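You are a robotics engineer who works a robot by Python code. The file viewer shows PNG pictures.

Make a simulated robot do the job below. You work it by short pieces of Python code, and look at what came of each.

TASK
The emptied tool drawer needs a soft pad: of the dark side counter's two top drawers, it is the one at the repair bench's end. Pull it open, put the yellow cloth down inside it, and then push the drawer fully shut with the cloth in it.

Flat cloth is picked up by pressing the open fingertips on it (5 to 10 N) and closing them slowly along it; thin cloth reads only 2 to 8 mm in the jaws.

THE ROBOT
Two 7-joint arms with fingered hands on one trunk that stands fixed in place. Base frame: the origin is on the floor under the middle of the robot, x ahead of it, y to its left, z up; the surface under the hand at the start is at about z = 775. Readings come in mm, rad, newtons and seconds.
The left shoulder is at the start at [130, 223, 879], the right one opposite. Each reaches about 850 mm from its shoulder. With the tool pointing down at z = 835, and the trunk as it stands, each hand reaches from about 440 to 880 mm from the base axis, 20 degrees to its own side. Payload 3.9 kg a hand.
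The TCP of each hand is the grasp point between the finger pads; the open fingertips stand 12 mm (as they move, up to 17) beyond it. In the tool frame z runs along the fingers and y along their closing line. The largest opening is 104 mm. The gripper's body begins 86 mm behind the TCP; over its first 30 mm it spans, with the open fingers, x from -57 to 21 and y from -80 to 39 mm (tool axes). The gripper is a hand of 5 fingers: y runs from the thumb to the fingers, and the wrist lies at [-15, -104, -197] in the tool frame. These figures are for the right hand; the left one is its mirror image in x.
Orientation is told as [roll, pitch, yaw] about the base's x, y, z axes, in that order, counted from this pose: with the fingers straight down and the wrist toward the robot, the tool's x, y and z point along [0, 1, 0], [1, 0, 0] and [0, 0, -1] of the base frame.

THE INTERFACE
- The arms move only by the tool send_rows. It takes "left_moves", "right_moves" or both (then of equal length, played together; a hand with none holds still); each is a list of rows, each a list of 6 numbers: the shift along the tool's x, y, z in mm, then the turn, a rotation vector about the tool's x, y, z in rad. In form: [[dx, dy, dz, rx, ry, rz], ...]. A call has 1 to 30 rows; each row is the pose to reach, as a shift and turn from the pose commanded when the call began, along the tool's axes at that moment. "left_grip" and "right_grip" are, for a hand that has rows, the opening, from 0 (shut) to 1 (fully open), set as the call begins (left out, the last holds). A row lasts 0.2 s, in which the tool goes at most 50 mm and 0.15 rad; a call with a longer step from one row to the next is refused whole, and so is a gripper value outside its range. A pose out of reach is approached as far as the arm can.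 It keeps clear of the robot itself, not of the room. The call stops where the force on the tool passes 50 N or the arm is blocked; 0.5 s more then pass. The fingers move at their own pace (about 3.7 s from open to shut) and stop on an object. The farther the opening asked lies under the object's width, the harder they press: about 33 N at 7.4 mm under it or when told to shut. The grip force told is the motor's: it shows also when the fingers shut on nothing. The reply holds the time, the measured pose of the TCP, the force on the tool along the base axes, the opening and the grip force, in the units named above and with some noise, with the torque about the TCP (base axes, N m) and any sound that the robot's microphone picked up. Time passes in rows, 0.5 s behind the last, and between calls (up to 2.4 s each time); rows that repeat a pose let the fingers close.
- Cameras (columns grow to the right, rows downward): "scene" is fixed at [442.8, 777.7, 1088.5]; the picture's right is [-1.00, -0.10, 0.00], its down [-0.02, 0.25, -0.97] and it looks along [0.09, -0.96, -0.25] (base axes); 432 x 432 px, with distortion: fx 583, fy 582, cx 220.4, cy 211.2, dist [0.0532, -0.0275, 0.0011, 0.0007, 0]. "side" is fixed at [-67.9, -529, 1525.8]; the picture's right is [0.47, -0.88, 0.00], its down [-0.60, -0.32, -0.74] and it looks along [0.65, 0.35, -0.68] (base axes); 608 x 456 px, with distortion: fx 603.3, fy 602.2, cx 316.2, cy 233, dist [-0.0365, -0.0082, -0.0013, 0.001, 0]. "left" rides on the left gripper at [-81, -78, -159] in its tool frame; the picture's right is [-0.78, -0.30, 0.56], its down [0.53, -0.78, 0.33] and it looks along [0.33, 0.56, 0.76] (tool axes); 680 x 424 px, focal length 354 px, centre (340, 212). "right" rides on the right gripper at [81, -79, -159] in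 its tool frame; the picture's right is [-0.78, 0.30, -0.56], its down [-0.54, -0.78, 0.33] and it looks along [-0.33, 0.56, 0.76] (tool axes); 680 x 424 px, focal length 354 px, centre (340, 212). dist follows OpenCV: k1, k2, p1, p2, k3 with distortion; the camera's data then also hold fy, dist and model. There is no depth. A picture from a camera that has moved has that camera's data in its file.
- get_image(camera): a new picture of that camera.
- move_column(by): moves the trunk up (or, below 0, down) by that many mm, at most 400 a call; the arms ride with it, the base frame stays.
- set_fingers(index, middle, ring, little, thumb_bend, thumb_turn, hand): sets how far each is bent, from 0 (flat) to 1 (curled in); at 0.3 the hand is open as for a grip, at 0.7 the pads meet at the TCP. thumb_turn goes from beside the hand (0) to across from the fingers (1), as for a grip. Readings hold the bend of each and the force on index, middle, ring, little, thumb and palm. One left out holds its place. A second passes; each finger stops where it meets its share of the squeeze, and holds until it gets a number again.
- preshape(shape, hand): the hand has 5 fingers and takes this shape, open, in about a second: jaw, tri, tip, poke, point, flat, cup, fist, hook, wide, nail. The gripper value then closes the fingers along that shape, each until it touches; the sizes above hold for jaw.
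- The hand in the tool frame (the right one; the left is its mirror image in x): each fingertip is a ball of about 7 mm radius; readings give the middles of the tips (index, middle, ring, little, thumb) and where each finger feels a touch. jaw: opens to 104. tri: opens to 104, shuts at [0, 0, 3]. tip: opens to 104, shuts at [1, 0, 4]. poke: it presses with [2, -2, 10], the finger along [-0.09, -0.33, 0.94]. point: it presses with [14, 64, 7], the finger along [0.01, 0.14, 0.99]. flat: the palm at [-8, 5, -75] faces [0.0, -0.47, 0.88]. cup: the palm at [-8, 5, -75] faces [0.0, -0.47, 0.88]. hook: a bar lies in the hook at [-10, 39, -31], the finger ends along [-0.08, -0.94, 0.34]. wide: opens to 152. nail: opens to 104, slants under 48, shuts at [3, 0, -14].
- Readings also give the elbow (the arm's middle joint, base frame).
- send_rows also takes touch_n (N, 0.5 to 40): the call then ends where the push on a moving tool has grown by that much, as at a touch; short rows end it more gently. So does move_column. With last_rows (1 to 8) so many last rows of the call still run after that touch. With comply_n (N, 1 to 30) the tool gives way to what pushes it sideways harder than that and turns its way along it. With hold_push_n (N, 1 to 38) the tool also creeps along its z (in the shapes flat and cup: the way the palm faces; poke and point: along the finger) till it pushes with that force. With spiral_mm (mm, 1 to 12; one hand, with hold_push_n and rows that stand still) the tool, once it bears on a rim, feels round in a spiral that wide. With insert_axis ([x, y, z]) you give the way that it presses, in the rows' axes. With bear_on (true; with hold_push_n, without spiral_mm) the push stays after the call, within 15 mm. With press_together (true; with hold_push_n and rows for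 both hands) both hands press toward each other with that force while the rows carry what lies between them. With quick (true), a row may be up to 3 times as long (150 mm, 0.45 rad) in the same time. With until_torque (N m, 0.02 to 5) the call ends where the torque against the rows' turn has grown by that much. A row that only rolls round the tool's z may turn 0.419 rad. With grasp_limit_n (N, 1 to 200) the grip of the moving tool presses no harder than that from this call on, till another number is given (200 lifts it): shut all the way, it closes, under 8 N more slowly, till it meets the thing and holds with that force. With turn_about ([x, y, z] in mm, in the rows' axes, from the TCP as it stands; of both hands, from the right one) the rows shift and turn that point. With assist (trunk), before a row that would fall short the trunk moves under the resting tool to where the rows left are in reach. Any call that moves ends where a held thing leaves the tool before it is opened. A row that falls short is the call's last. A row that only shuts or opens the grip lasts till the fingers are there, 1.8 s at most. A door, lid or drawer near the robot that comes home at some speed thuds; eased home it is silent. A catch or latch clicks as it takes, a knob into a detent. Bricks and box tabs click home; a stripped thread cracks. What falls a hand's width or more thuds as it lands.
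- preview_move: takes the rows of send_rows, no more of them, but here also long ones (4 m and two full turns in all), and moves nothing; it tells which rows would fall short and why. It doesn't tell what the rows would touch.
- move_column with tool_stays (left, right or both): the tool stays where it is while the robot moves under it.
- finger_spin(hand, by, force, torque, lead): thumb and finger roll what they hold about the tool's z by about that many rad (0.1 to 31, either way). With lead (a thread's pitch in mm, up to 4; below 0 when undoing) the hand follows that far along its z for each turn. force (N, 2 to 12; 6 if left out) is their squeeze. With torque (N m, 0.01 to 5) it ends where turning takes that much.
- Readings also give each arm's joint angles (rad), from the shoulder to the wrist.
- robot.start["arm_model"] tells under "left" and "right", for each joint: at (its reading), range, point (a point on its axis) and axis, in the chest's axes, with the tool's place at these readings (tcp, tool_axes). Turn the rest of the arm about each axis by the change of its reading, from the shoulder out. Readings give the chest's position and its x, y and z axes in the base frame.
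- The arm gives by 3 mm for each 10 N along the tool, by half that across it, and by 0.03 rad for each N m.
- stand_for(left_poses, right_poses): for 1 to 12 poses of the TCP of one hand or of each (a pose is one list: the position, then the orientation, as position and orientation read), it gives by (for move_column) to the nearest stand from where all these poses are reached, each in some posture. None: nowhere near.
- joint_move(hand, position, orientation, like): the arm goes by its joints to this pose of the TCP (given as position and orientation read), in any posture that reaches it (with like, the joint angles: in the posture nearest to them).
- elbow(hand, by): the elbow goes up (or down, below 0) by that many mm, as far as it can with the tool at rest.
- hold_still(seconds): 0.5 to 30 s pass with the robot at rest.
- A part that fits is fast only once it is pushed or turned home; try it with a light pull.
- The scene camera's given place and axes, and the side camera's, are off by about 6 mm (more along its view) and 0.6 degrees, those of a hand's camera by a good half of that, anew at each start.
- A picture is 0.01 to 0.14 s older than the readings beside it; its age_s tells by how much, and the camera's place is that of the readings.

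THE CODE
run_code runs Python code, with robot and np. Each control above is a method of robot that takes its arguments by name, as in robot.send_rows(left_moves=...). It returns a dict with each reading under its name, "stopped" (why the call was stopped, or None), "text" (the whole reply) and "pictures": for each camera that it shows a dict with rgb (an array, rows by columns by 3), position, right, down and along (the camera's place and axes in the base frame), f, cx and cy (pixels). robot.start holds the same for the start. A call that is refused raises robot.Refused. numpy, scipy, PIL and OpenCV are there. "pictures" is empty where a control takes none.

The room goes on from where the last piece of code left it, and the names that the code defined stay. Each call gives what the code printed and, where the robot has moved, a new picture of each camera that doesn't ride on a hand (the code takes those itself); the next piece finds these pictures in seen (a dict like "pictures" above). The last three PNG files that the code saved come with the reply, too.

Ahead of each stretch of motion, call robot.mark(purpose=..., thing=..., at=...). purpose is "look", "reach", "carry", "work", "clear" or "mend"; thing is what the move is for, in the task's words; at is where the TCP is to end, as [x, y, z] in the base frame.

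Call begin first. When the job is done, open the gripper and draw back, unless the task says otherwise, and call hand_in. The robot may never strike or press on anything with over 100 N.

Request:
begin()

```text
The code runs in /workdir/runs/start0.
time_s: 0.0
left_position: [590.0, 5.9, 981.1]
left_orientation: [0.001, 0.003, 0.002]
left_contact_force: [0.0, 0.1, 0.6]
left_ft_torque: [0.02, -0.01, -0.05]
left_finger_gap: 103.8
left_gripper_force: 0.0
left_shape: jaw
left_bend: [0.3, 0.3, 0.3, 0.3, 0.3, 0.97]
left_finger forces: [0.1, 0.0, 0.0, 0.0, 0.0, 0.0]
left_fingertips: [[-5.4, 57.9, 3.0], [11.2, 59.1, 4.0], [28.3, 60.1, 0.5], [43.8, 56.9, -19.3], [0.0, -59.0, 1.2]]
left_joint angles: [2.334, 0.15, -0.984, 1.414, 1.127, -2.014, 1.066]
left_elbow: [437.0, 254.7, 992.7]
right_position: [435.6, -344.3, 1005.5]
right_orientation: [0.002, 0.002, 0.0]
right_contact_force: [1.2, -0.3, 0.9]
right_ft_torque: [0.03, 0.02, 0.03]
right_finger_gap: 103.6
right_gripper_force: 0.0
right_shape: jaw
right_bend: [0.3, 0.3, 0.3, 0.3, 0.3, 0.97]
right_finger forces: [0.1, 0.0, 0.0, 0.0, 0.1, 0.0]
right_fingertips: [[5.9, 57.9, 3.4], [-10.6, 59.1, 4.5], [-27.8, 58.5, 0.6], [-42.9, 56.5, -18.7], [0.3, -59.3, 2.3]]
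right_joint angles: [0.675, 2.114, 0.548, 1.876, 2.063, -1.492, 0.543]
right_elbow: [107.1, -498.6, 1059.8]
trunk travel left (down, up): [-37.0, 354.0]
chest position: [95.4, -0.9, 894.5]
chest axes: [[0.9033, 0.0011, -0.429], [-0.0004, 1.0, 0.0017], [0.429, -0.0013, 0.9033]]
at 0 s; pictures: scene, side
```

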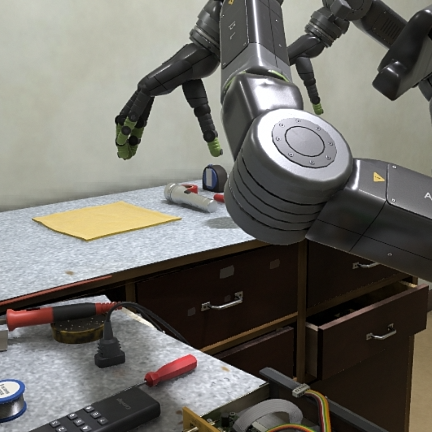

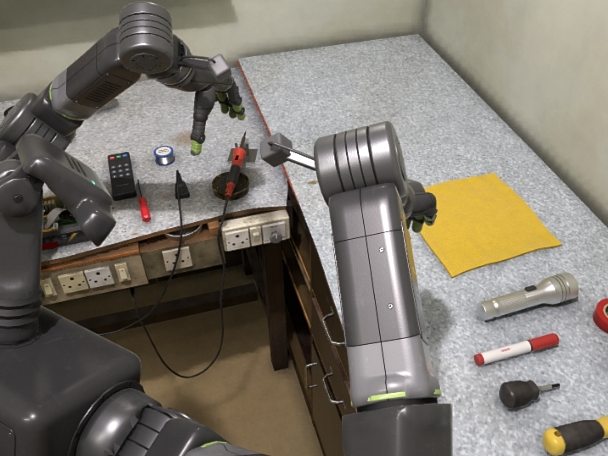

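```python
from PIL import Image
import cv2, json
print(robot.start.keys())
P={}
for c in ['scene','side','left','right']:
    r=robot.get_image(camera=c)
    P[c]=r['pictures'][c]
    print(c,{k:v for k,v in P[c].items() if k!='rgb'})
def save(p,name,s=2,box=None):
    im=Image.fromarray(np.asarray(p['rgb']).astype('uint8'))
    if box: im=im.crop(box)
    im=im.resize((int(im.width*s),int(im.height*s)),Image.BICUBIC); im.save(name)
save(P['scene'],'scene.png',2.5);save(P['left'],'left.png',2);save(P['right'],'right.png',2)
print(robot.start['arm_model'])
```

```text
dict_keys(['stopped', 'text', 'time_s', 'left_position', 'left_orientation', 'left_contact_force', 'left_ft_torque', 'left_finger_gap', 'left_gripper_force', 'left_shape', 'left_bend', 'left_finger forces', 'left_fingertips', 'left_joint angles', 'left_elbow', 'right_position', 'right_orientation', 'right_contact_force', 'right_ft_torque', 'right_finger_gap', 'right_gripper_force', 'right_shape', 'right_bend', 'right_finger forces', 'right_fingertips', 'right_joint angles', 'right_elbow', 'trunk travel left (down, up)', 'chest position', 'chest axes', 'pictures', 'arm_model'])
scene {'position': array([ 442.8,  777.7, 1088.5]), 'right': array([-0.9954, -0.0954,  0.    ]), 'down': array([-0.0237,  0.2469, -0.9688]), 'along': array([ 0.0925, -0.9643, -0.248 ]), 'f': 583.0, 'cx': 220.4, 'cy': 211.2, 'fy': 582.0, 'dist': array([ 0.0532, -0.0275,  0.0011,  0.0007,  0.    ]), 'model': 'radial', 'age_s': 0.04}
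side {'position': array([ -67.9, -529. , 1525.8]), 'right': array([ 0.4702, -0.8826,  0.    ]), 'down': array([-0.5974, -0.3183, -0.7361]), 'along': array([ 0.6496,  0.3461, -0.6769]), 'f': 603.3, 'cx': 316.2, 'cy': 233.0, 'fy': 602.2, 'dist': array([-0.0365, -0.0082, -0.0013,  0.001 ,  0.    ]), 'model': 'radial', 'age_s': 0.036}
left {'position': array([ 512.7,  -74.7, 1138.3]), 'right': array([-0.2952, -0.7759, -0.5575]), 'down': array([-0.7779,  0.534 , -0.3313]), 'along': array([ 0.5548,  0.3359, -0.7612]), 'f': 354.5, 'cx': 340.0, 'cy': 212.0, 'age_s': 0.047}
right {'position': array([ 355.8, -263.3, 1164.3]), 'right': array([ 0.2961, -0.7778,  0.5545]), 'down': array([-0.7771, -0.5337, -0.3335]), 'along': array([ 0.5553, -0.3321, -0.7624]), 'f': 354.5, 'cx': 340.0, 'cy': 212.0, 'age_s': 0.05}
{'left': {'at': [2.3342, 0.1501, -0.98524, 1.41337, 1.12766, -2.01428, 1.0664], 'range': [[-1.15192, 2.96706], [-0.40143, 2.56563], [-2.56563, 2.56563], [0.03491, 2.51327], [-2.86234, 2.86234], [-2.00713, 2.00713], [-3.00197, 3.00197]], 'point': [[37.2, 155.0, -0.5], [37.3, 224.5, -0.6], [107.3, 239.3, 66.8], [264.8, 257.2, 233.7], [262.5, 186.4, 302.6], [225.7, 24.1, 423.4], [274.5, 24.0, 398.0]], 'axis': [[-0.0007, -1.0, 0.0015], [-0.6936, 0.0016, 0.7203], [-0.7123, -0.1501, -0.6856], [0.6372, -0.5478, -0.5421], [0.1788, 0.7893, -0.5874], [-0.404, -0.4855, -0.7753], [-0.887, 0.0009, 0.4617]], 'slides': [False, False, False, False, False, False, False], 'tcp': [404.9, 8.8, 290.4], 'tool_axes': [[-0.0004, 1.0, -0.0027], [0.9026, 0.0015, 0.4306], [0.4306, -0.0023, -0.9026]]}, 'right': {'at': [0.67527, 2.11377, 0.54838, 1.8764, 2.0628, -1.49191, 0.54192], 'range': [[-1.15192, 2.96706], [-0.40143, 2.56563], [-2.56563, 2.56563], [0.03491, 2.51327], [-2.86234, 2.86234], [-2.00713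, 2.00713], [-3.00197, 3.00197]], 'point': [[37.0, -152.1, 0.0], [37.0, -221.6, 0.1], [5.0, -305.7, 39.8], [-61.8, -496.4, 150.0], [-20.7, -461.2, 232.7], [74.8, -355.3, 380.8], [123.6, -355.4, 355.4]], 'axis': [[-0.0007, -1.0, 0.0015], [-0.7786, -0.0004, -0.6275], [-0.3249, -0.8553, 0.4036], [-0.864, 0.4419, 0.2411], [0.4645, 0.5152, 0.7203], [0.2371, -0.856, 0.4594], [0.8872, -0.0019, -0.4614]], 'slides': [False, False, False, False, False, False, False], 'tcp': [254.1, -340.7, 247.8], 'tool_axes': [[0.001, 1.0, -0.0021], [0.9024, 0.0, 0.4309], [0.4309, -0.0023, -0.9024]]}}
at 0 s; pictures: scene.png, left.png, right.png
```

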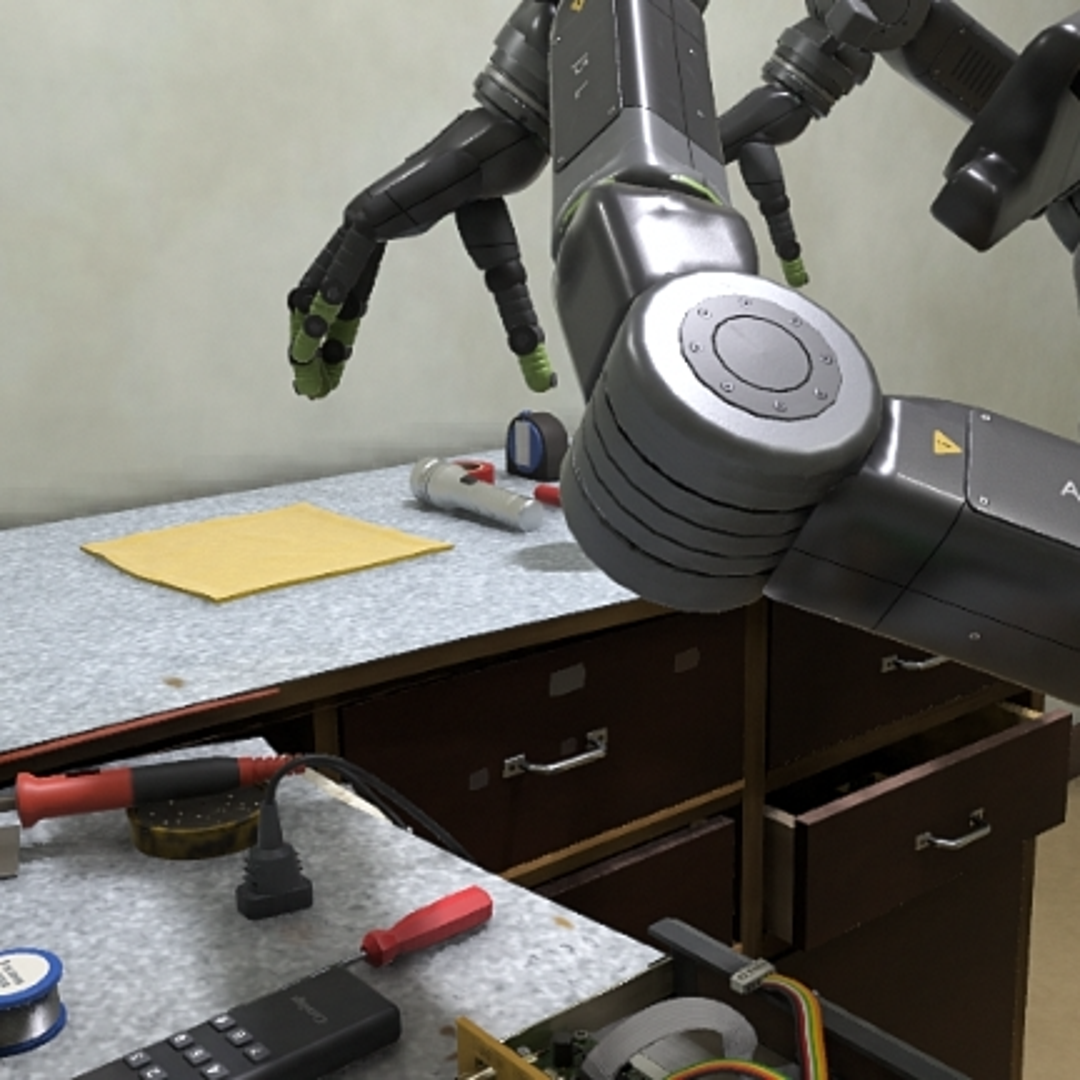

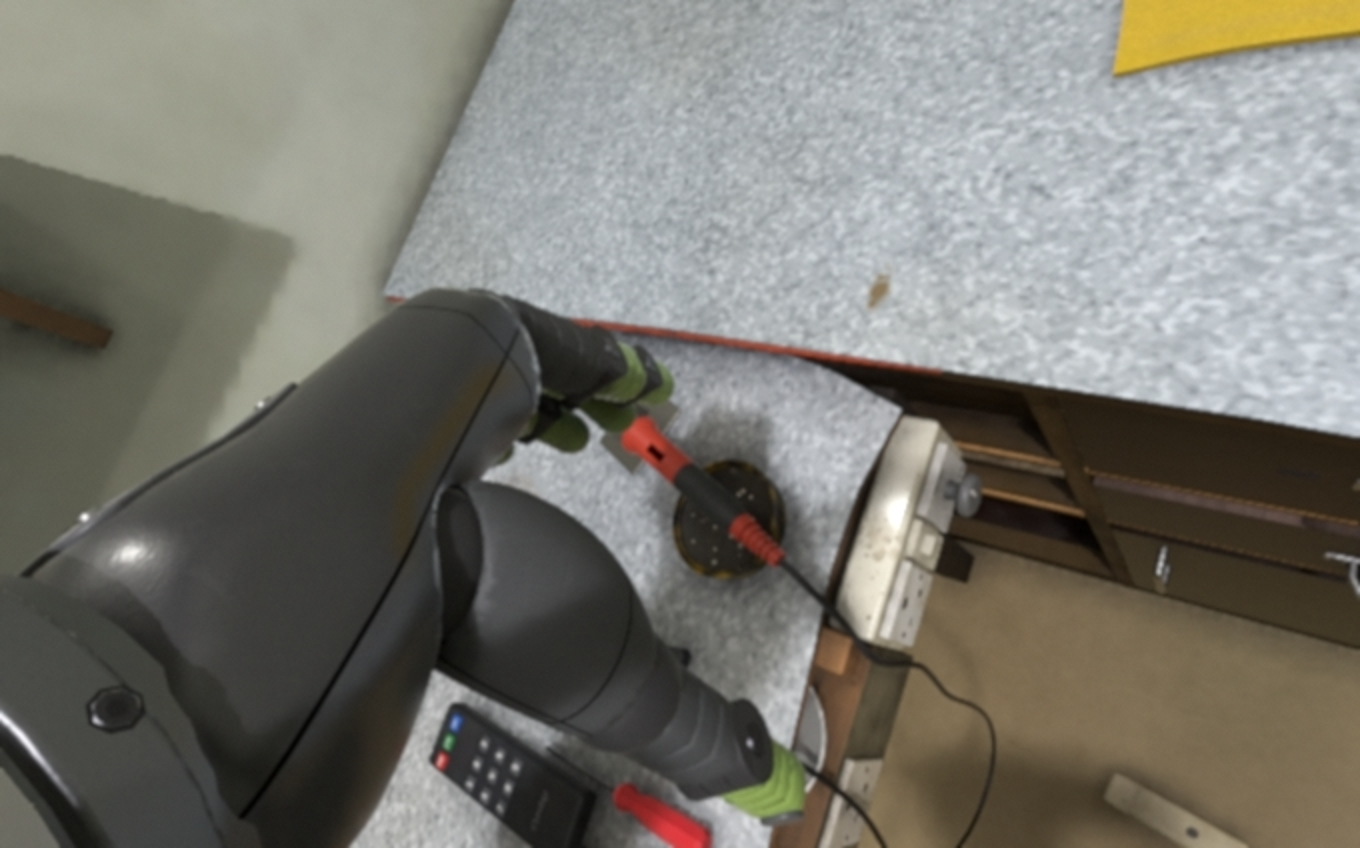

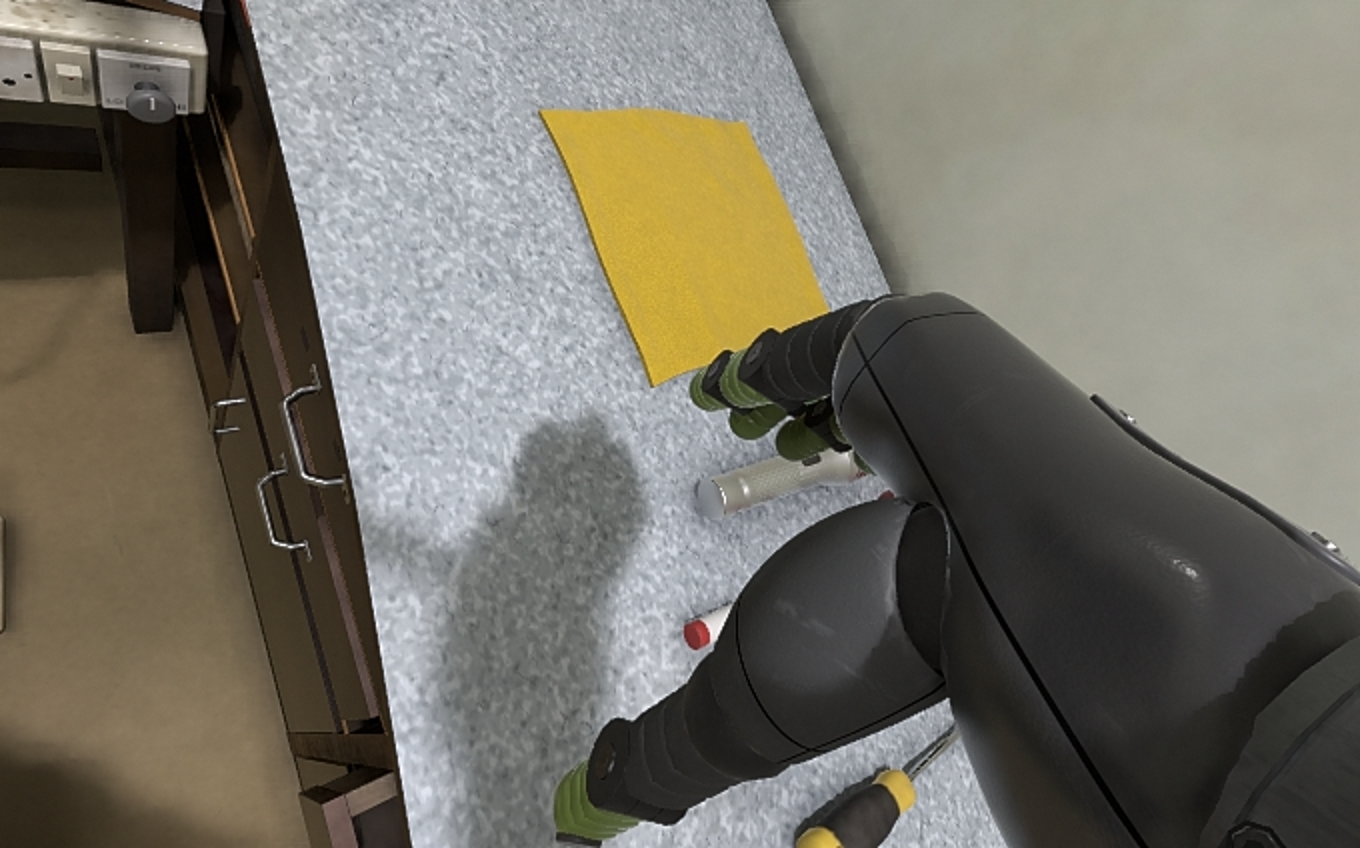

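```python
def ray(p,u,v):
    K=np.array([[p['f'],0,p['cx']],[0,p.get('fy',p['f']),p['cy']],[0,0,1.]])
    d=np.array(p.get('dist',np.zeros(5)),float)
    x,y=cv2.undistortPoints(np.array([[[u,v]]],float),K,d)[0,0]
    r=x*np.array(p['right'])+y*np.array(p['down'])+np.array(p['along'])
    return np.array(p['position'],float),r/np.linalg.norm(r)
def onz(p,u,v,z):
    o,r=ray(p,u,v); return o+r*(z-o[2])/r[2]
def tri(obs):
    A=np.zeros((3,3));b=np.zeros(3);rs=[]
    for p,u,v in obs:
        o,r=ray(p,u,v);M=np.eye(3)-np.outer(r,r);A+=M;b+=M@o;rs.append((o,M))
    x=np.linalg.solve(A,b)
    return x,[round(float(np.linalg.norm(M@(x-o))),1) for o,M in rs]
def proj(p,X):
    X=np.atleast_2d(X).astype(float)
    R=np.array([p['right'],p['down'],p['along']]);Y=(X-p['position'])@R.T
    K=np.array([[p['f'],0,p['cx']],[0,p.get('fy',p['f']),p['cy']],[0,0,1.]])
    d=np.array(p.get('dist',np.zeros(5)),float)
    return cv2.projectPoints(Y,np.zeros(3),np.zeros(3),K,d)[0][:,0]
np.set_printoptions(precision=3,suppress=True)
save(P['side'],'side.png',2.2)
save(P['scene'],'a.png',8,(180,260,280,340))
save(P['right'],'b.png',6,(90,160,210,300))
```

```text
at 0 s; pictures: side.png, a.png, b.png
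```

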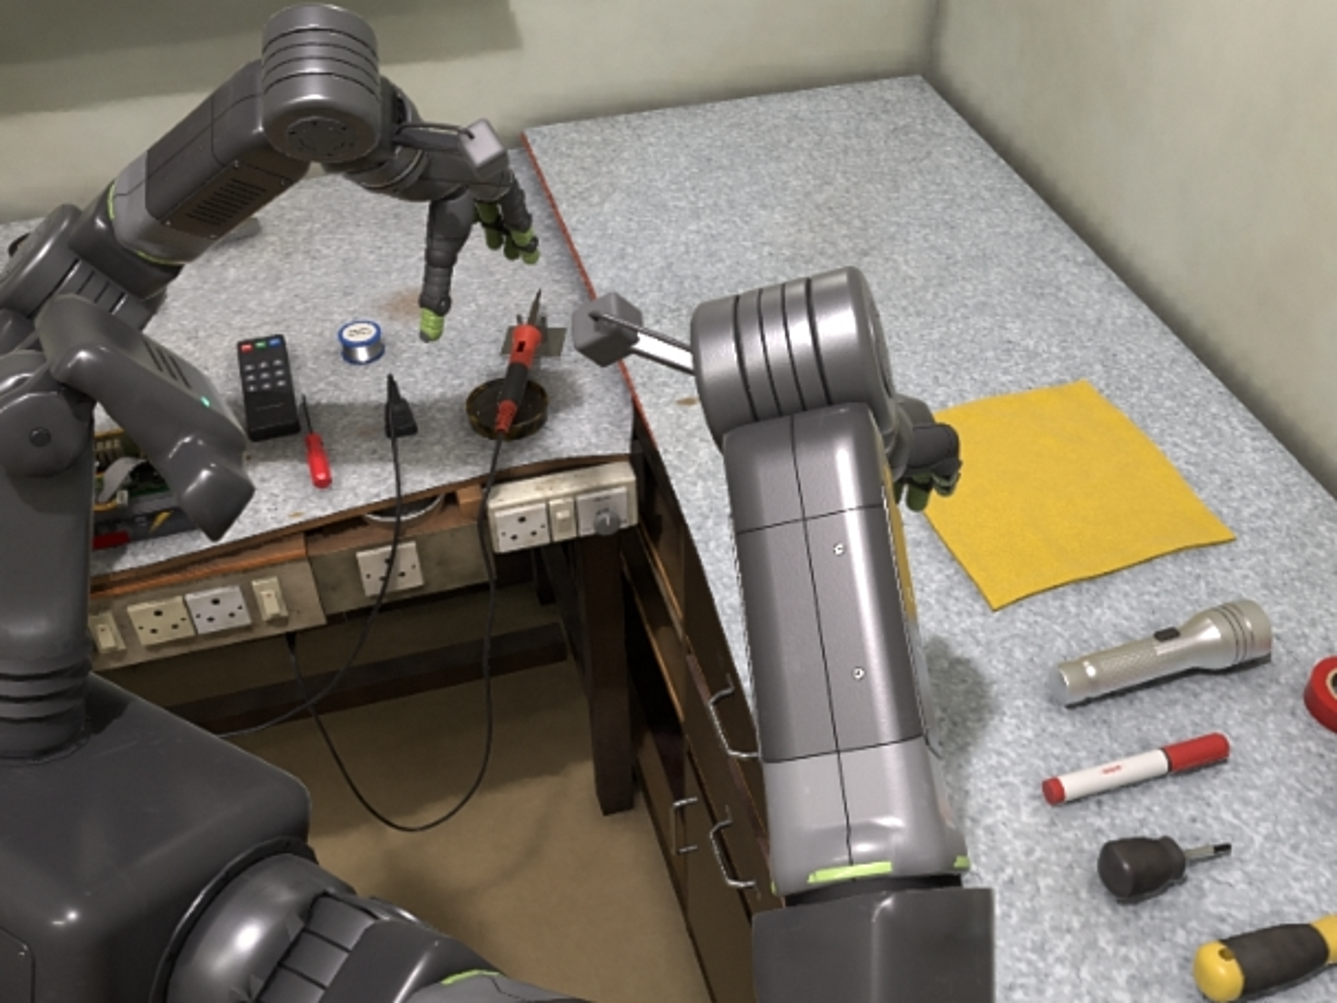

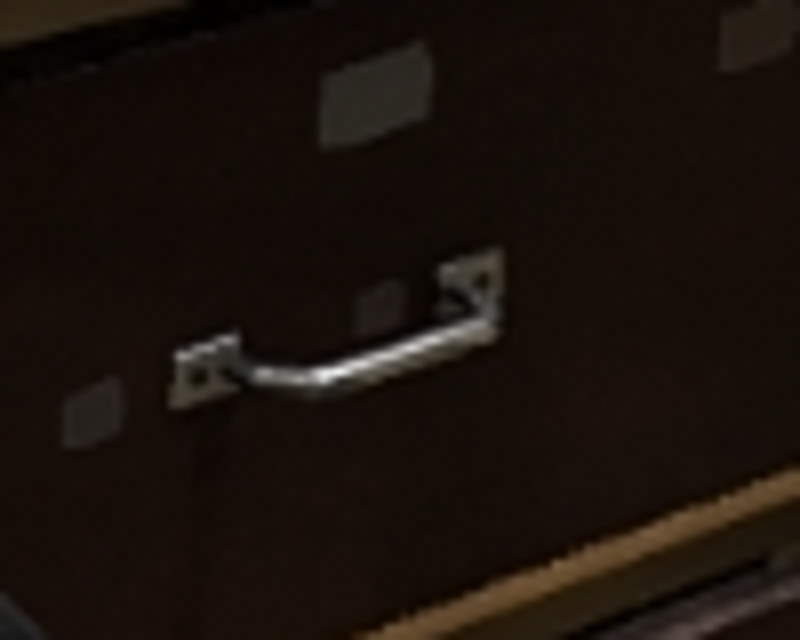

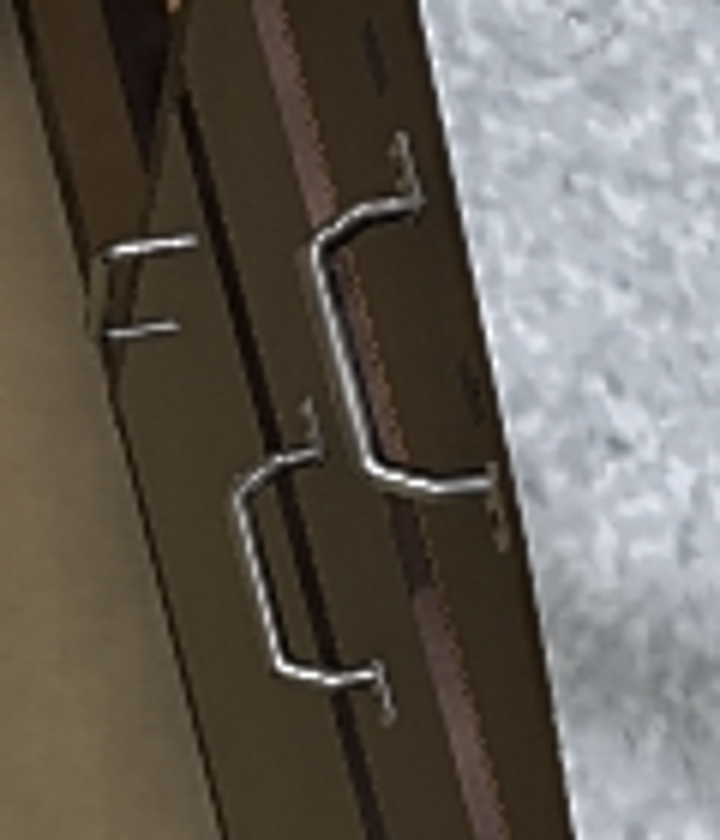

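```python
S,D,L,R=P['scene'],P['side'],P['left'],P['right']
def c(box,s,u,v): return (box[0]+(u+.5)/s-.5, box[1]+(v+.5)/s-.5)
a=lambda u,v:(S,*c((180,260),8,u,v)); b=lambda u,v:(R,*c((90,160),6,u,v))
sd=lambda u,v:(D,*c((0,0),2.2,u,v)); sc=lambda u,v:(S,*c((0,0),2.5,u,v))
rr=lambda u,v:(R,*c((0,0),2,u,v)); ll=lambda u,v:(L,*c((0,0),2,u,v))
print('footA',tri([a(228,366),b(418,203),sd(731,690)]))
print('barA',tri([a(318,383),b(317,250),sd(711,704)]))
print('barB',tri([a(490,325),b(372,467),sd(729,752)]))
print('footB',tri([a(455,292),b(492,484)]))
print('cloth near-left',tri([sc(218,601),rr(540,111),ll(1115,74)]))
print('cloth near-right',tri([sc(453,547),rr(652,386),sd(994,609)]))
print('cloth far-left',tri([sc(81,548),rr(747,123),sd(1088,380)]))
print('cloth far-right',tri([sc(304,504),sd(1235,538)]))
print('stain',tri([sc(174,682),sd(687,401),ll(878,291)]))
print('red end',tri([sc(279,690),ll(940,372)]))
print('counter corner',tri([sd(523,131),ll(385,296)]))
print('knob',tri([sd(607,522),rr(151,105),ll(970,495)]))
print('bench corner',tri([sc(263,738),ll(903,408),sd(630,452)]))
def gam(p,g=0.5):
    q=dict(p); q['rgb']=(255*(np.asarray(p['rgb'])/255.)**g).astype('uint8'); return q
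save(gam(S),'a.png',4,(110,210,432,432))
save(gam(D),'b.png',5,(250,200,400,456))
save(gam(R),'c.png',2.5,(0,0,300,424))
```

```text
footA (array([ 571.098, -216.979,  659.619]), [12.2, 3.2, 9.1])
barA (array([ 549.541, -207.805,  659.879]), [12.1, 2.8, 9.5])
barB (array([ 512.534, -243.418,  660.13 ]), [11.9, 2.7, 9.3])
footB (array([ 518.781, -265.254,  655.199]), [7.3, 7.3])
cloth near-left (array([ 797.857, -231.21 ,  775.212]), [12.1, 6.0, 6.6])
cloth near-right (array([ 649.184, -400.959,  775.91 ]), [12.6, 2.7, 10.1])
cloth far-left (array([ 967.736, -384.522,  776.653]), [17.0, 5.9, 11.2])
cloth far-right (array([ 815.671, -550.425,  774.83 ]), [11.9, 11.9])
stain (array([772.705, -67.579, 773.311]), [12.0, 8.5, 3.8])
red end (array([704.314, -70.467, 764.34 ]), [7.9, 7.9])
counter corner (array([1343.153,  497.004,  664.091]), [1.7, 1.7])
knob (array([662.599, -45.833, 709.82 ]), [3.6, 3.1, 1.4])
bench corner (array([710.15 , -42.042, 748.077]), [12.8, 4.0, 9.0])
at 0 s; pictures: a.png, b.png, c.png
```

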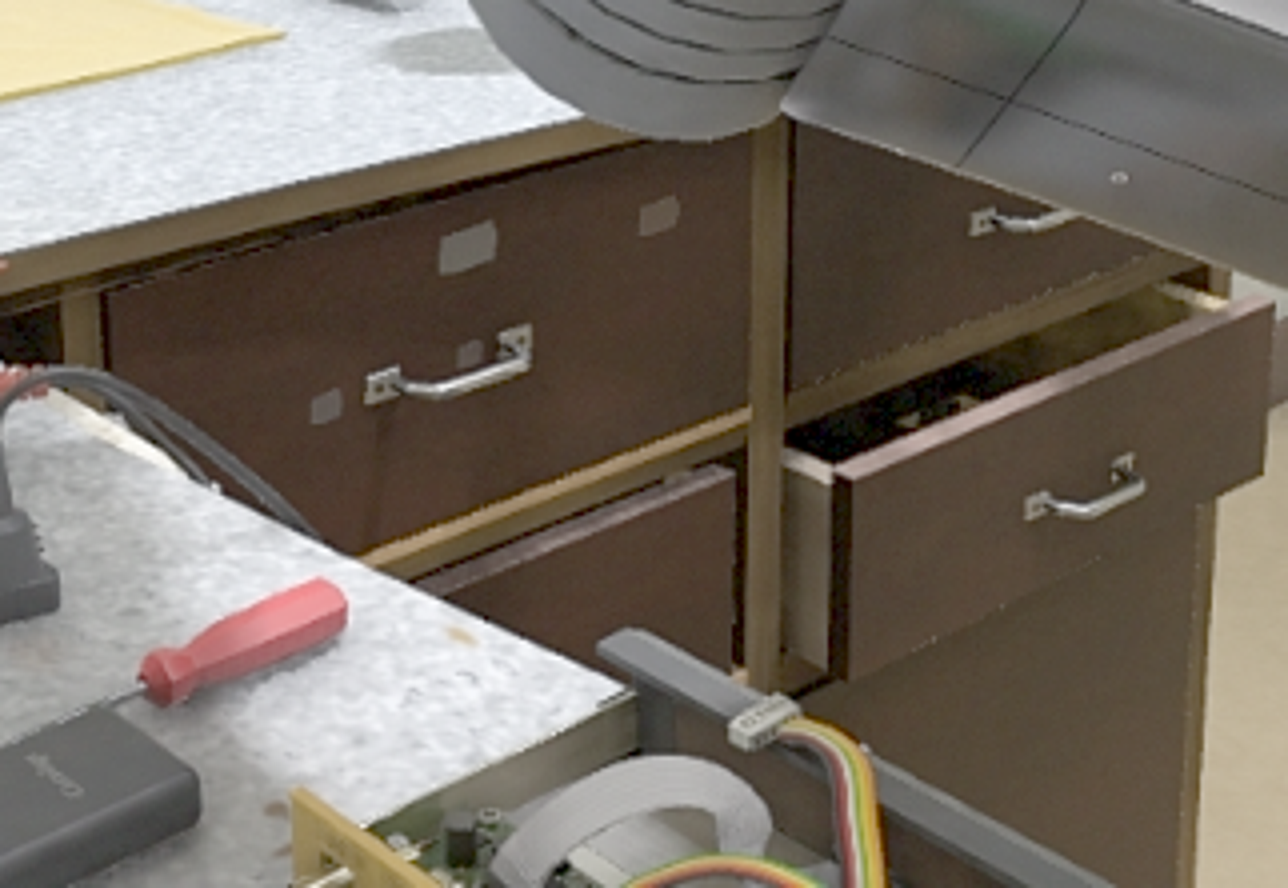

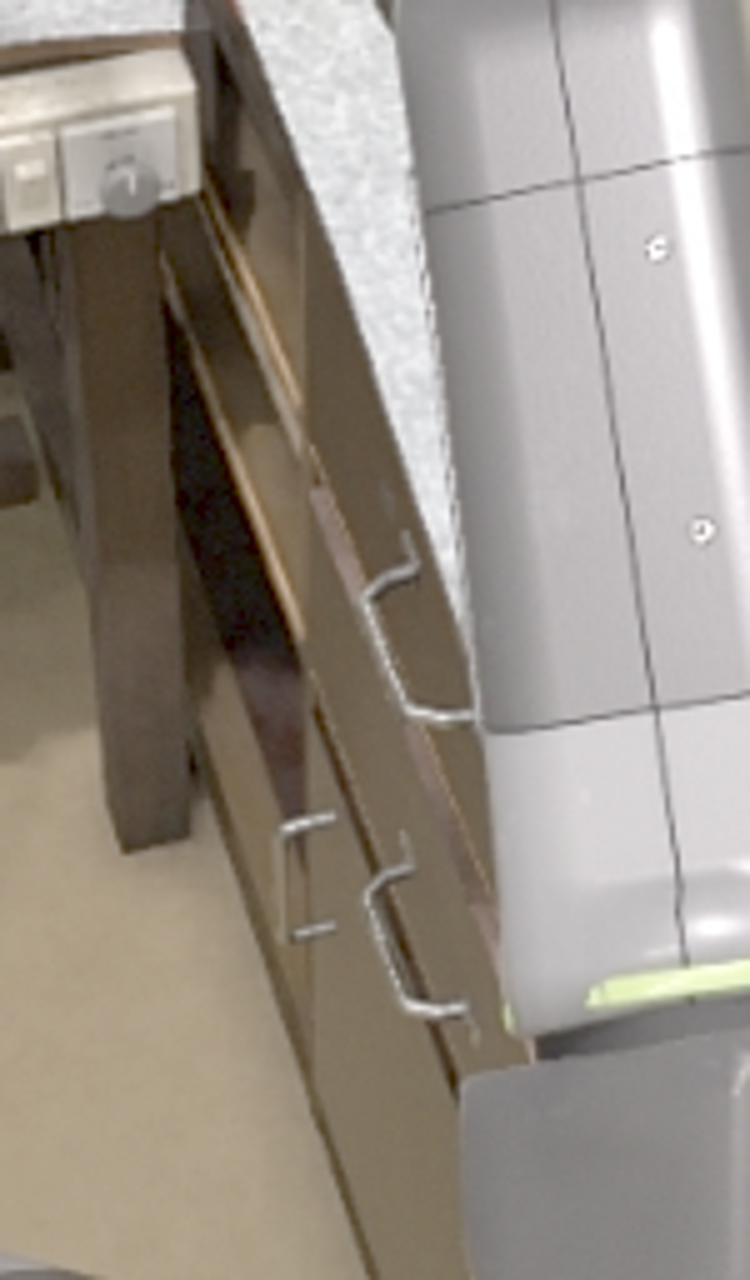

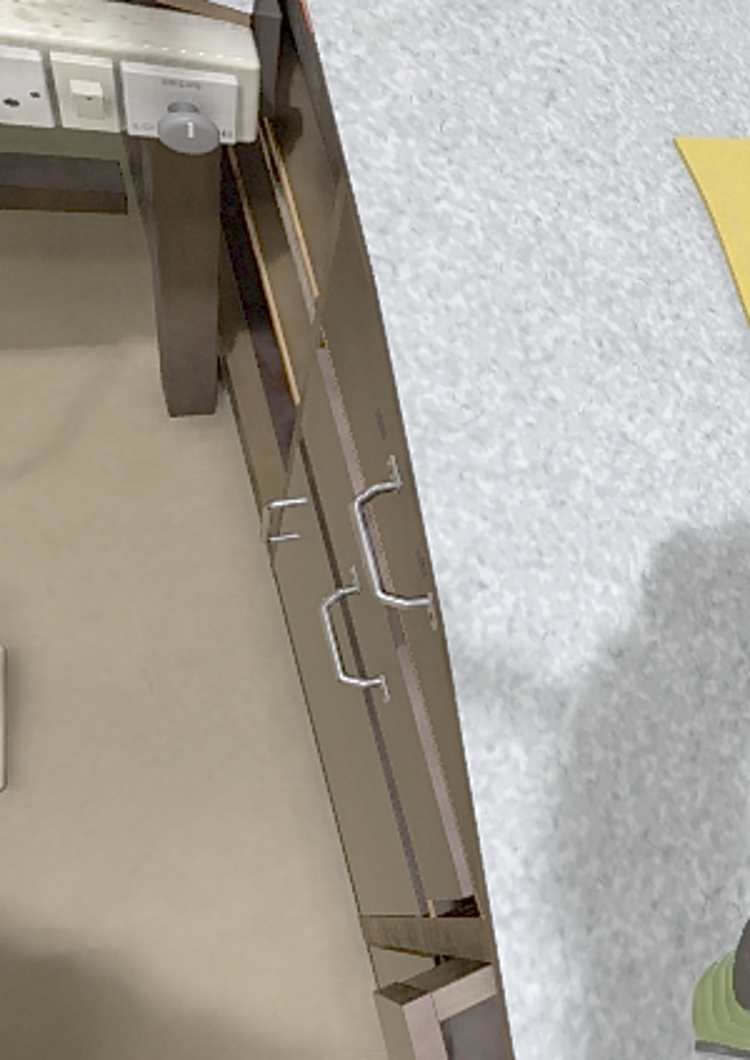

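```python
from scipy.spatial.transform import Rotation as Ro
from scipy.optimize import least_squares
R0=np.array([[0,1,0],[1,0,0],[0,0,-1.]]).T
def Rof(o): return Ro.from_euler('xyz',o).as_matrix()@R0
def oof(Rm): return Ro.from_matrix(Rm@R0.T).as_euler('xyz')
st=robot.start
def tips(st,h): return np.array(st[h+'_position'])+np.array(st[h+'_fingertips'])@Rof(st[h+'_orientation']).T
from PIL import ImageDraw
def overlay(p,pts,name,s=3,box=None,lines=()):
    im=Image.fromarray(np.asarray(p['rgb']).astype('uint8'))
    if box is None: box=(0,0,im.width,im.height)
    im=im.crop(box); im=im.resize((int(im.width*s),int(im.height*s)),Image.BICUBIC)
    d=ImageDraw.Draw(im)
    f=lambda X:[((u-box[0]+.5)*s,(v-box[1]+.5)*s) for u,v in proj(p,X)]
    if len(pts):
      for u,v in f(pts): d.ellipse([u-3,v-3,u+3,v+3],outline='red')
    for l in lines: d.line(f(l),fill='cyan')
    im.save(name)
T=np.vstack([tips(st,'left'),tips(st,'right')])
overlay(S,T,'a.png',5,(100,70,340,180)); overlay(D,T,'b.png',5,(180,80,450,250)); overlay(R,T[5:],'c.png',4,(250,150,460,424))
```

```text
at 0 s; pictures: a.png, b.png, c.png
```

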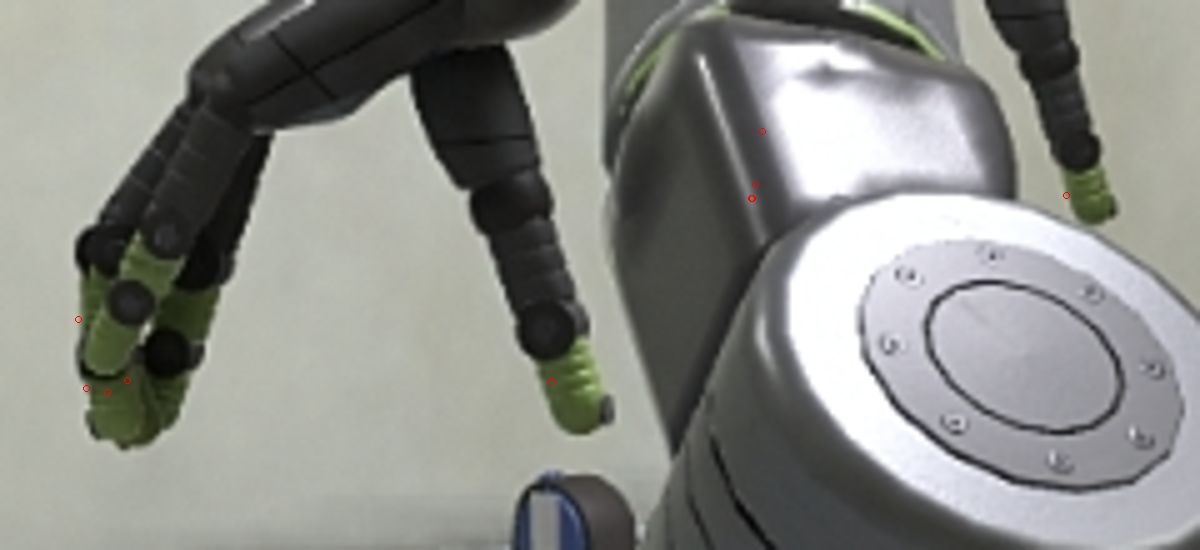

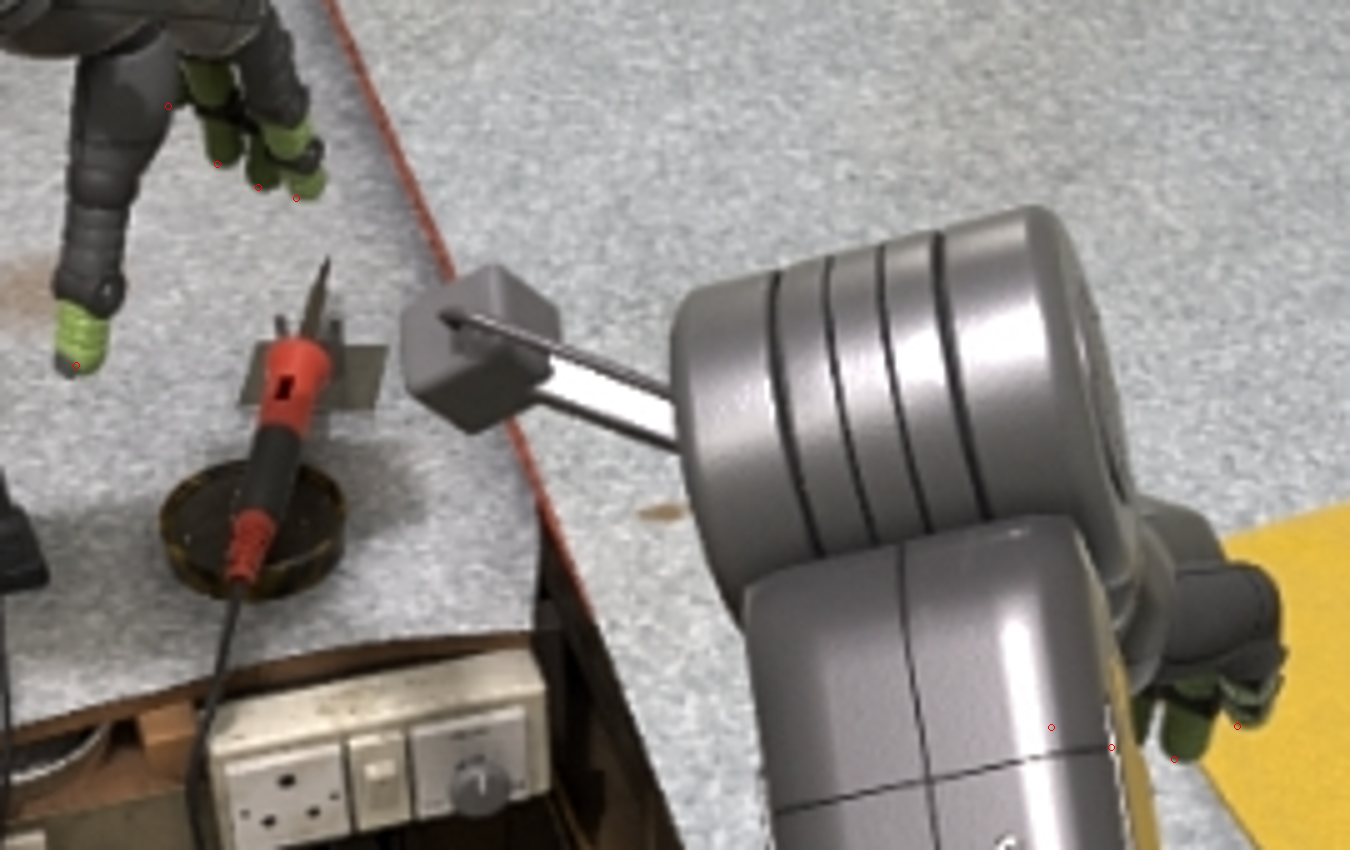

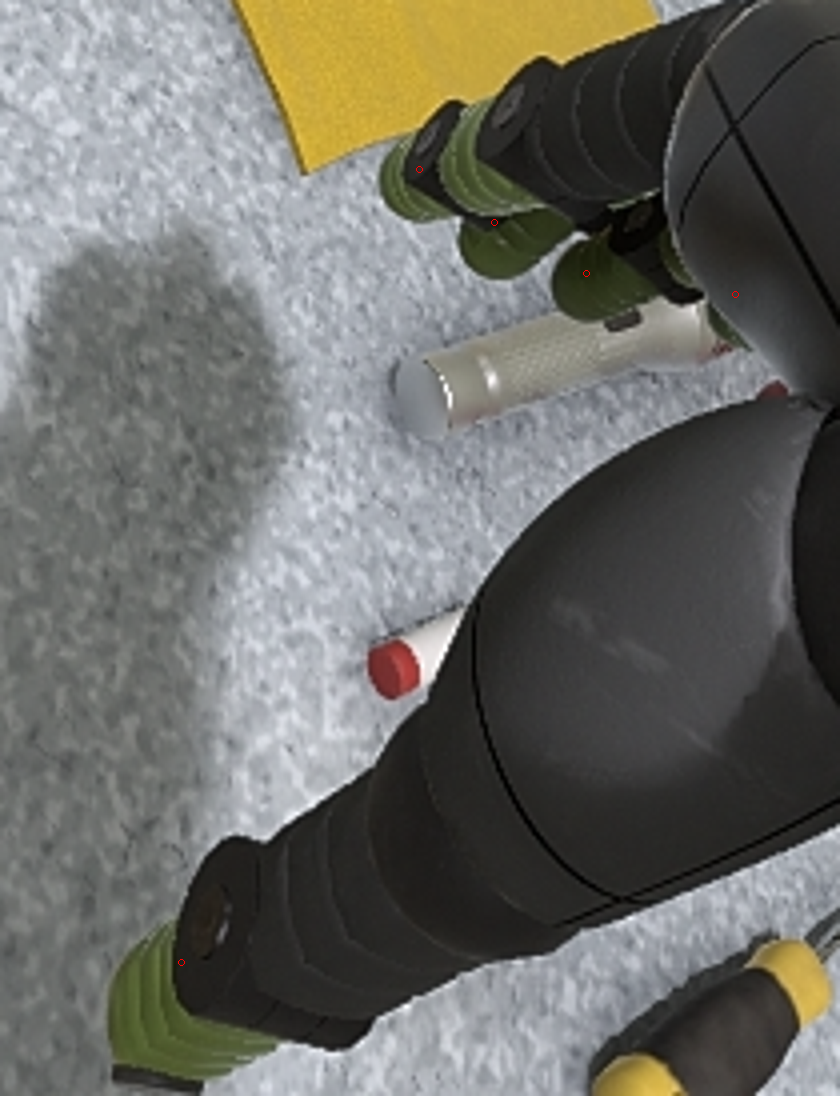

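```python
a2=lambda u,v:(S,*c((100,70),5,u,v)); b2=lambda u,v:(D,*c((180,80),5,u,v)); c2=lambda u,v:(R,*c((250,150),4,u,v))
pts={
'footA':[a(228,366),b(418,203),sd(731,690)],
'barA':[a(318,383),b(317,250),sd(711,704)],
'barB':[a(490,325),b(372,467),sd(729,752)],
'footB':[a(455,292),b(492,484)],
'cNL':[sc(218,601),rr(540,111),ll(1115,74)],
'cNR':[sc(453,547),rr(652,386),sd(994,609)],
'cFL':[sc(81,548),rr(747,123),sd(1088,380)],
'cFR':[sc(304,504),sd(1235,538)],
'stain':[sc(174,682),sd(687,401),ll(878,291)],
'knob':[sd(607,522),rr(151,105),ll(970,495)],
'torch':[sc(530,515),rr(711,498),sd(1058,686)],
'sdtip':[sc(483,902),sd(322,480)],
'bar2A':[b(238,493),(D,*c((250,200),5,369,897))],
'bar2B':[b(282,668),(D,*c((250,200),5,405,1004))],
'ironcap':[sc(297,765),sd(502,431),ll(777,559)],
'mark':[rr(696,635),sd(1052,792)],
}
known=[(T[4],a2(577,406)),(T[9],a2(1095,205)),(T[3],a2(108,352)),(T[4],b2(80,353)),(T[0],b2(306,182)),(T[1],b2(265,175)),(T[2],b2(224,152)),(T[7],b2(1185,742)),(T[8],b2(1247,708)),
 (T[5],c2(420,178)),(T[6],c2(498,238)),(T[7],c2(592,282))]
cams=[S,D,L,R]; names=list(pts)
def adj(p,x):
    q=dict(p); Rm=Ro.from_rotvec(x[3:]).as_matrix()
    q['position']=p['position']+x[:3]
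    for k in ['right','down','along']: q[k]=Rm@p[k]
    return q
def idx(p): return [i for i,q in enumerate(cams) if q is p][0]
def res(x):
    cs=[adj(p,x[6*i:6*i+6]) for i,p in enumerate(cams)]; r=[]
    for i in range(4):
        k=1 if i<2 else .55
        r+=list(x[6*i:6*i+3]/(5*k))+list(x[6*i+3:6*i+6]/(.007*k))
    for j,n in enumerate(names):
        X=x[24+3*j:27+3*j]
        for p,u,v in pts[n]: r+=list((proj(cs[idx(p)],X)[0]-[u,v])/.7)
    zs=[x[24+3*names.index(n)+2]-(0 if n=='stain' else 2) for n in ['cNL','cNR','cFL','cFR','stain']]
    r+=list((np.array(zs)-np.mean(zs))/1.)+[(np.mean(zs)-775)/5]
    for X,(p,u,v) in known: r+=list((proj(cs[idx(p)],X)[0]-[u,v])/(3 if p is R else 1.5))
    return np.array(r)
x0=np.concatenate([np.zeros(24)]+[tri(pts[n])[0] for n in names])
sol=least_squares(res,x0,x_scale='jac',loss='soft_l1')
print(sol.cost,len(sol.fun)); print(sol.x[:24].reshape(4,6))
W={n:sol.x[24+3*j:27+3*j] for j,n in enumerate(names)}
for n in W: print(n,W[n])
CX={k:sol.x[6*i:6*i+6] for i,k in enumerate(['scene','side','left','right'])}
S2,D2,L2,R2=[adj(p,sol.x[6*i:6*i+6]) for i,p in enumerate(cams)]
z=W['stain'][2]
E=[onz(R2,*rr(u,v)[1:],z) for u,v in [(254,30),(326,360),(412,845)]]+[onz(L2,*ll(u,v)[1:],z) for u,v in [(945,368),(1355,435),(386,294)]]+[onz(D2,*sd(525,131)[1:],z)]
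print(np.array(E)); 
for i,j in [(0,2),(5,4),(6,2)]:
    d=E[i]-E[j]; print(np.degrees(np.arctan2(d[1],d[0])))
```

```text
9.839228864025042 138
[[-0.186  0.311  3.472 -0.002 -0.016  0.007]
 [-0.43   0.52  -1.233  0.001  0.004  0.   ]
 [-1.131 -0.531  1.175 -0.     0.    -0.002]
 [ 2.754  0.406 -1.227 -0.     0.002  0.   ]]
footA [ 575.396 -217.151  659.829]
barA [ 553.601 -207.471  660.205]
barB [ 516.689 -243.162  660.356]
footB [ 526.468 -265.431  659.214]
cNL [ 803.188 -231.652  777.45 ]
cNR [ 653.432 -400.074  776.766]
cFL [ 973.784 -383.274  777.354]
cFR [ 822.654 -549.004  776.996]
stain [775.529 -67.39  774.875]
knob [662.868 -44.901 705.351]
torch [ 594.653 -467.42   787.107]
sdtip [542.84  171.624 759.706]
bar2A [ 550.426 -210.842  474.923]
bar2B [ 511.875 -247.698  477.857]
ironcap [660.429  58.681 775.137]
mark [ 506.628 -490.898  781.324]
[[ 702.476  -78.644  774.875]
 [ 541.536 -222.423  774.875]
 [ 352.023 -380.425  774.875]
 [ 707.278  -74.182  774.875]
 [ 584.96  -186.325  774.875]
 [1150.023  358.542  774.875]
 [1151.053  360.026  774.875]]
40.73235757804193
43.95759852688228
42.82089756168953
at 0 s; pictures: none, as the robot has not moved
```

```python
def edgepts(p,q,a_,b_,n=25,w=6,z=775):
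    g=np.asarray(p['rgb']).astype(float)[...,2]
    from scipy.ndimage import map_coordinates
    a_=np.array(a_,float);b_=np.array(b_,float);d=(b_-a_)/np.linalg.norm(b_-a_);nn=np.array([-d[1],d[0]]);out=[]
    for t in np.linspace(0,1,n):
        m=a_+(b_-a_)*t; s=np.linspace(-w,w,121); pp=m+s[:,None]*nn
        v=map_coordinates(g,[pp[:,1],pp[:,0]],order=3,mode='nearest'); k=np.argmax(abs(np.gradient(v)))
        out.append(onz(q,*pp[k],z))
    return np.array(out)
for p,q,a_,b_ in [(R,R2,(128,20),(205,418)),(L,L2,(475,185),(675,217)),(S,S2,(115,274),(250,241)),(D,D2,(296,198),(340,312))]:
    e=edgepts(p,q,a_,b_); m=e.mean(0); v=np.linalg.svd(e-m)[2][0]; v*=np.sign(v[0])
    print(m,np.degrees(np.arctan2(v[1],v[0])),np.round((e-m)@[-v[1],v[0],0],1))
th=np.radians(43.5); U=np.array([np.cos(th),np.sin(th),0]); N=np.array([-np.sin(th),np.cos(th),0]); Z=np.array([0,0,1.])
O=(W['footA']+W['footB'])/2; O[2]=0
def cf(X): X=np.array(X)-O; return np.stack([X@U,X@N,X@Z],-1)
def bf(u,n,z): return O+u*U+n*N+z*Z
def onn(p,u,v,n=0):
    o,r=ray(p,u,v); return o+r*(n-(o-O)@N)/(r@N)
for k in W: print(k,cf(W[k]))
print(cf(E))
g=lambda u,v:c((110,210),4,u,v)
for nm,uv in dict(TL=(108,293),top=(620,152),BR=(750,405),B=(360,553),R=(750,140),ctr=(300,185),ctr2=(20,255),ctr3=(570,122),stileR=(785,400),h2=(985,222),BR2=(1180,250)).items(): print(nm,cf(onn(S2,*g(*uv))))
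print('base',cf([0,0,0]),'rsh',cf([130,-223,879]),'lsh',cf([130,223,879]))
print('hands',cf(st['left_position']),cf(st['right_position']))
```

```text
[ 514.463 -244.052  775.   ] 40.66509845898804 [ 3.9  2.9  1.8  0.8 -0.1 -1.  -1.4 -1.6 -1.5 -1.6 -1.8 -1.7 -1.7 -2.1
 -1.9 -1.6 -0.7 -0.3 -0.   0.3  1.1  1.4  1.6  2.4  2.8]
[ 638.993 -135.817  775.   ] 42.93435275527088 [-0.1  0.4  0.3  0.1 -0.   0.2  0.  -0.2  0.1 -0.  -0.2 -0.2 -0.1 -0.2
 -0.5 -0.2 -0.2 -0.5 -0.1 -0.2 -0.1  0.2  0.3  0.5  0.7]
[ 607.961 -162.342  775.   ] 41.83545803607203 [ 0.6  1.3  1.1  0.5  0.3  0.1  0.3 -0.8 -0.1  0.1 -1.9 -0.8 -0.5 -2.7
 -1.  -0.3  0.4 -0.8  0.4  1.6 -1.1  0.6  1.3  0.6  0.8]
[ 599.402 -171.443  775.   ] 42.11908241584008 [ 2.5  1.3  0.6 -0.   0.3  0.2 -0.4 -0.4 -0.9 -1.3 -1.5 -1.3 -1.6 -1.2
 -0.6 -1.  -0.1  0.   0.5  0.3  0.2  1.   0.8  1.1  1.4]
footA [ 34.363   0.671 659.829]
barA [ 25.216  22.695 660.205]
barB [-26.127  22.214 660.356]
footB [-34.363  -0.671 659.214]
cNL [ 189.615 -166.65   777.45 ]
cNR [ -34.948 -185.733  776.766]
cFL [ 208.991 -394.063  777.354]
cFR [ -14.715 -410.248  776.996]
stain [282.622 -28.459 774.875]
knob [216.381  65.404 705.351]
torch [-123.943 -194.124  787.107]
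sdtip [278.362 305.088 759.706]
bar2A [ 20.593  22.436 474.923]
bar2B [-32.741  22.237 477.857]
ironcap [285.914 142.219 775.137]
mark [-203.955 -150.562  781.324]
[[ 221.885   13.664  774.875]
 [   6.172   20.155  774.875]
 [-240.058   35.996  774.875]
 [ 228.44    13.595  774.875]
 [  62.52    16.447  774.875]
 [ 847.463   22.717  774.875]
 [ 849.232   23.084  774.875]]
TL [179.915  -0.    739.834]
top [-105.726    0.     742.078]
BR [-197.749   -0.     582.948]
B [ 55.505  -0.    580.358]
R [-194.805   -0.     730.085]
ctr [ 82.378  -0.    765.944]
ctr2 [218.922   0.    765.977]
ctr3 [-73.656  -0.    763.804]
stileR [-223.984   -0.     578.476]
h2 [-382.771    0.     643.102]
BR2 [-569.327    0.     582.653]
base [-233.538  554.263    0.   ] rsh [-292.743  303.018  879.   ] lsh [ 14.263 626.535 879.   ]
hands [198.494 152.413 981.1  ] [-154.566    4.669 1005.5  ]
at 0 s; pictures: none, as the robot has not moved
```

```python
def ang(q,p1,p2,z):
    A,B=onz(q,*p1,z),onz(q,*p2,z); d=A-B; print(round(np.degrees(np.arctan2(d[1],d[0])),2),cf(A),cf(B))
g3=lambda u,v:c((0,0),2.5,u,v); g2=lambda u,v:c((250,200),5,u,v)
ang(R2,g3(220,370),g3(361,914),0)
ang(R2,g3(322,352),g3(466,893),560)
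ang(L2,ll(980,545)[1:],ll(1358,648)[1:],0)
ang(L2,ll(1090,472)[1:],ll(1358,522)[1:],580)
ang(L2,ll(1110,525)[1:],ll(1320,567)[1:],400)
ang(D2,g2(196,775),g2(374,1275),0)
ang(D2,g2(318,490),g2(494,945),560)
box=[bf(185,0,741),bf(-195,0,741),bf(-195,0,581),bf(185,0,581),bf(185,0,741)]
overlay(gam(R2),[W['barA'],W['barB']],'a.png',2.5,(0,0,300,424),[box])
overlay(gam(L2),[W['barA'],W['barB']],'b.png',4,(400,170,680,424),[box])
```

```text
45.24 [449.434   8.651   0.   ] [-205.125  -11.241    0.   ]
44.62 [169.695   3.132 560.   ] [-190.767   -3.946  560.   ]
44.92 [392.376   2.952   0.   ] [-31.884  -7.561   0.   ]
45.21 [180.505   3.705 580.   ] [ 39.929  -0.485 580.   ]
46.83 [183.527   2.158 400.   ] [ 40.221  -6.188 400.   ]
46.05 [434.922  10.851   0.   ] [93.156 -4.391  0.   ]
44.52 [165.834   3.036 560.   ] [-65.982  -1.091 560.   ]
at 0 s; pictures: a.png, b.png
```

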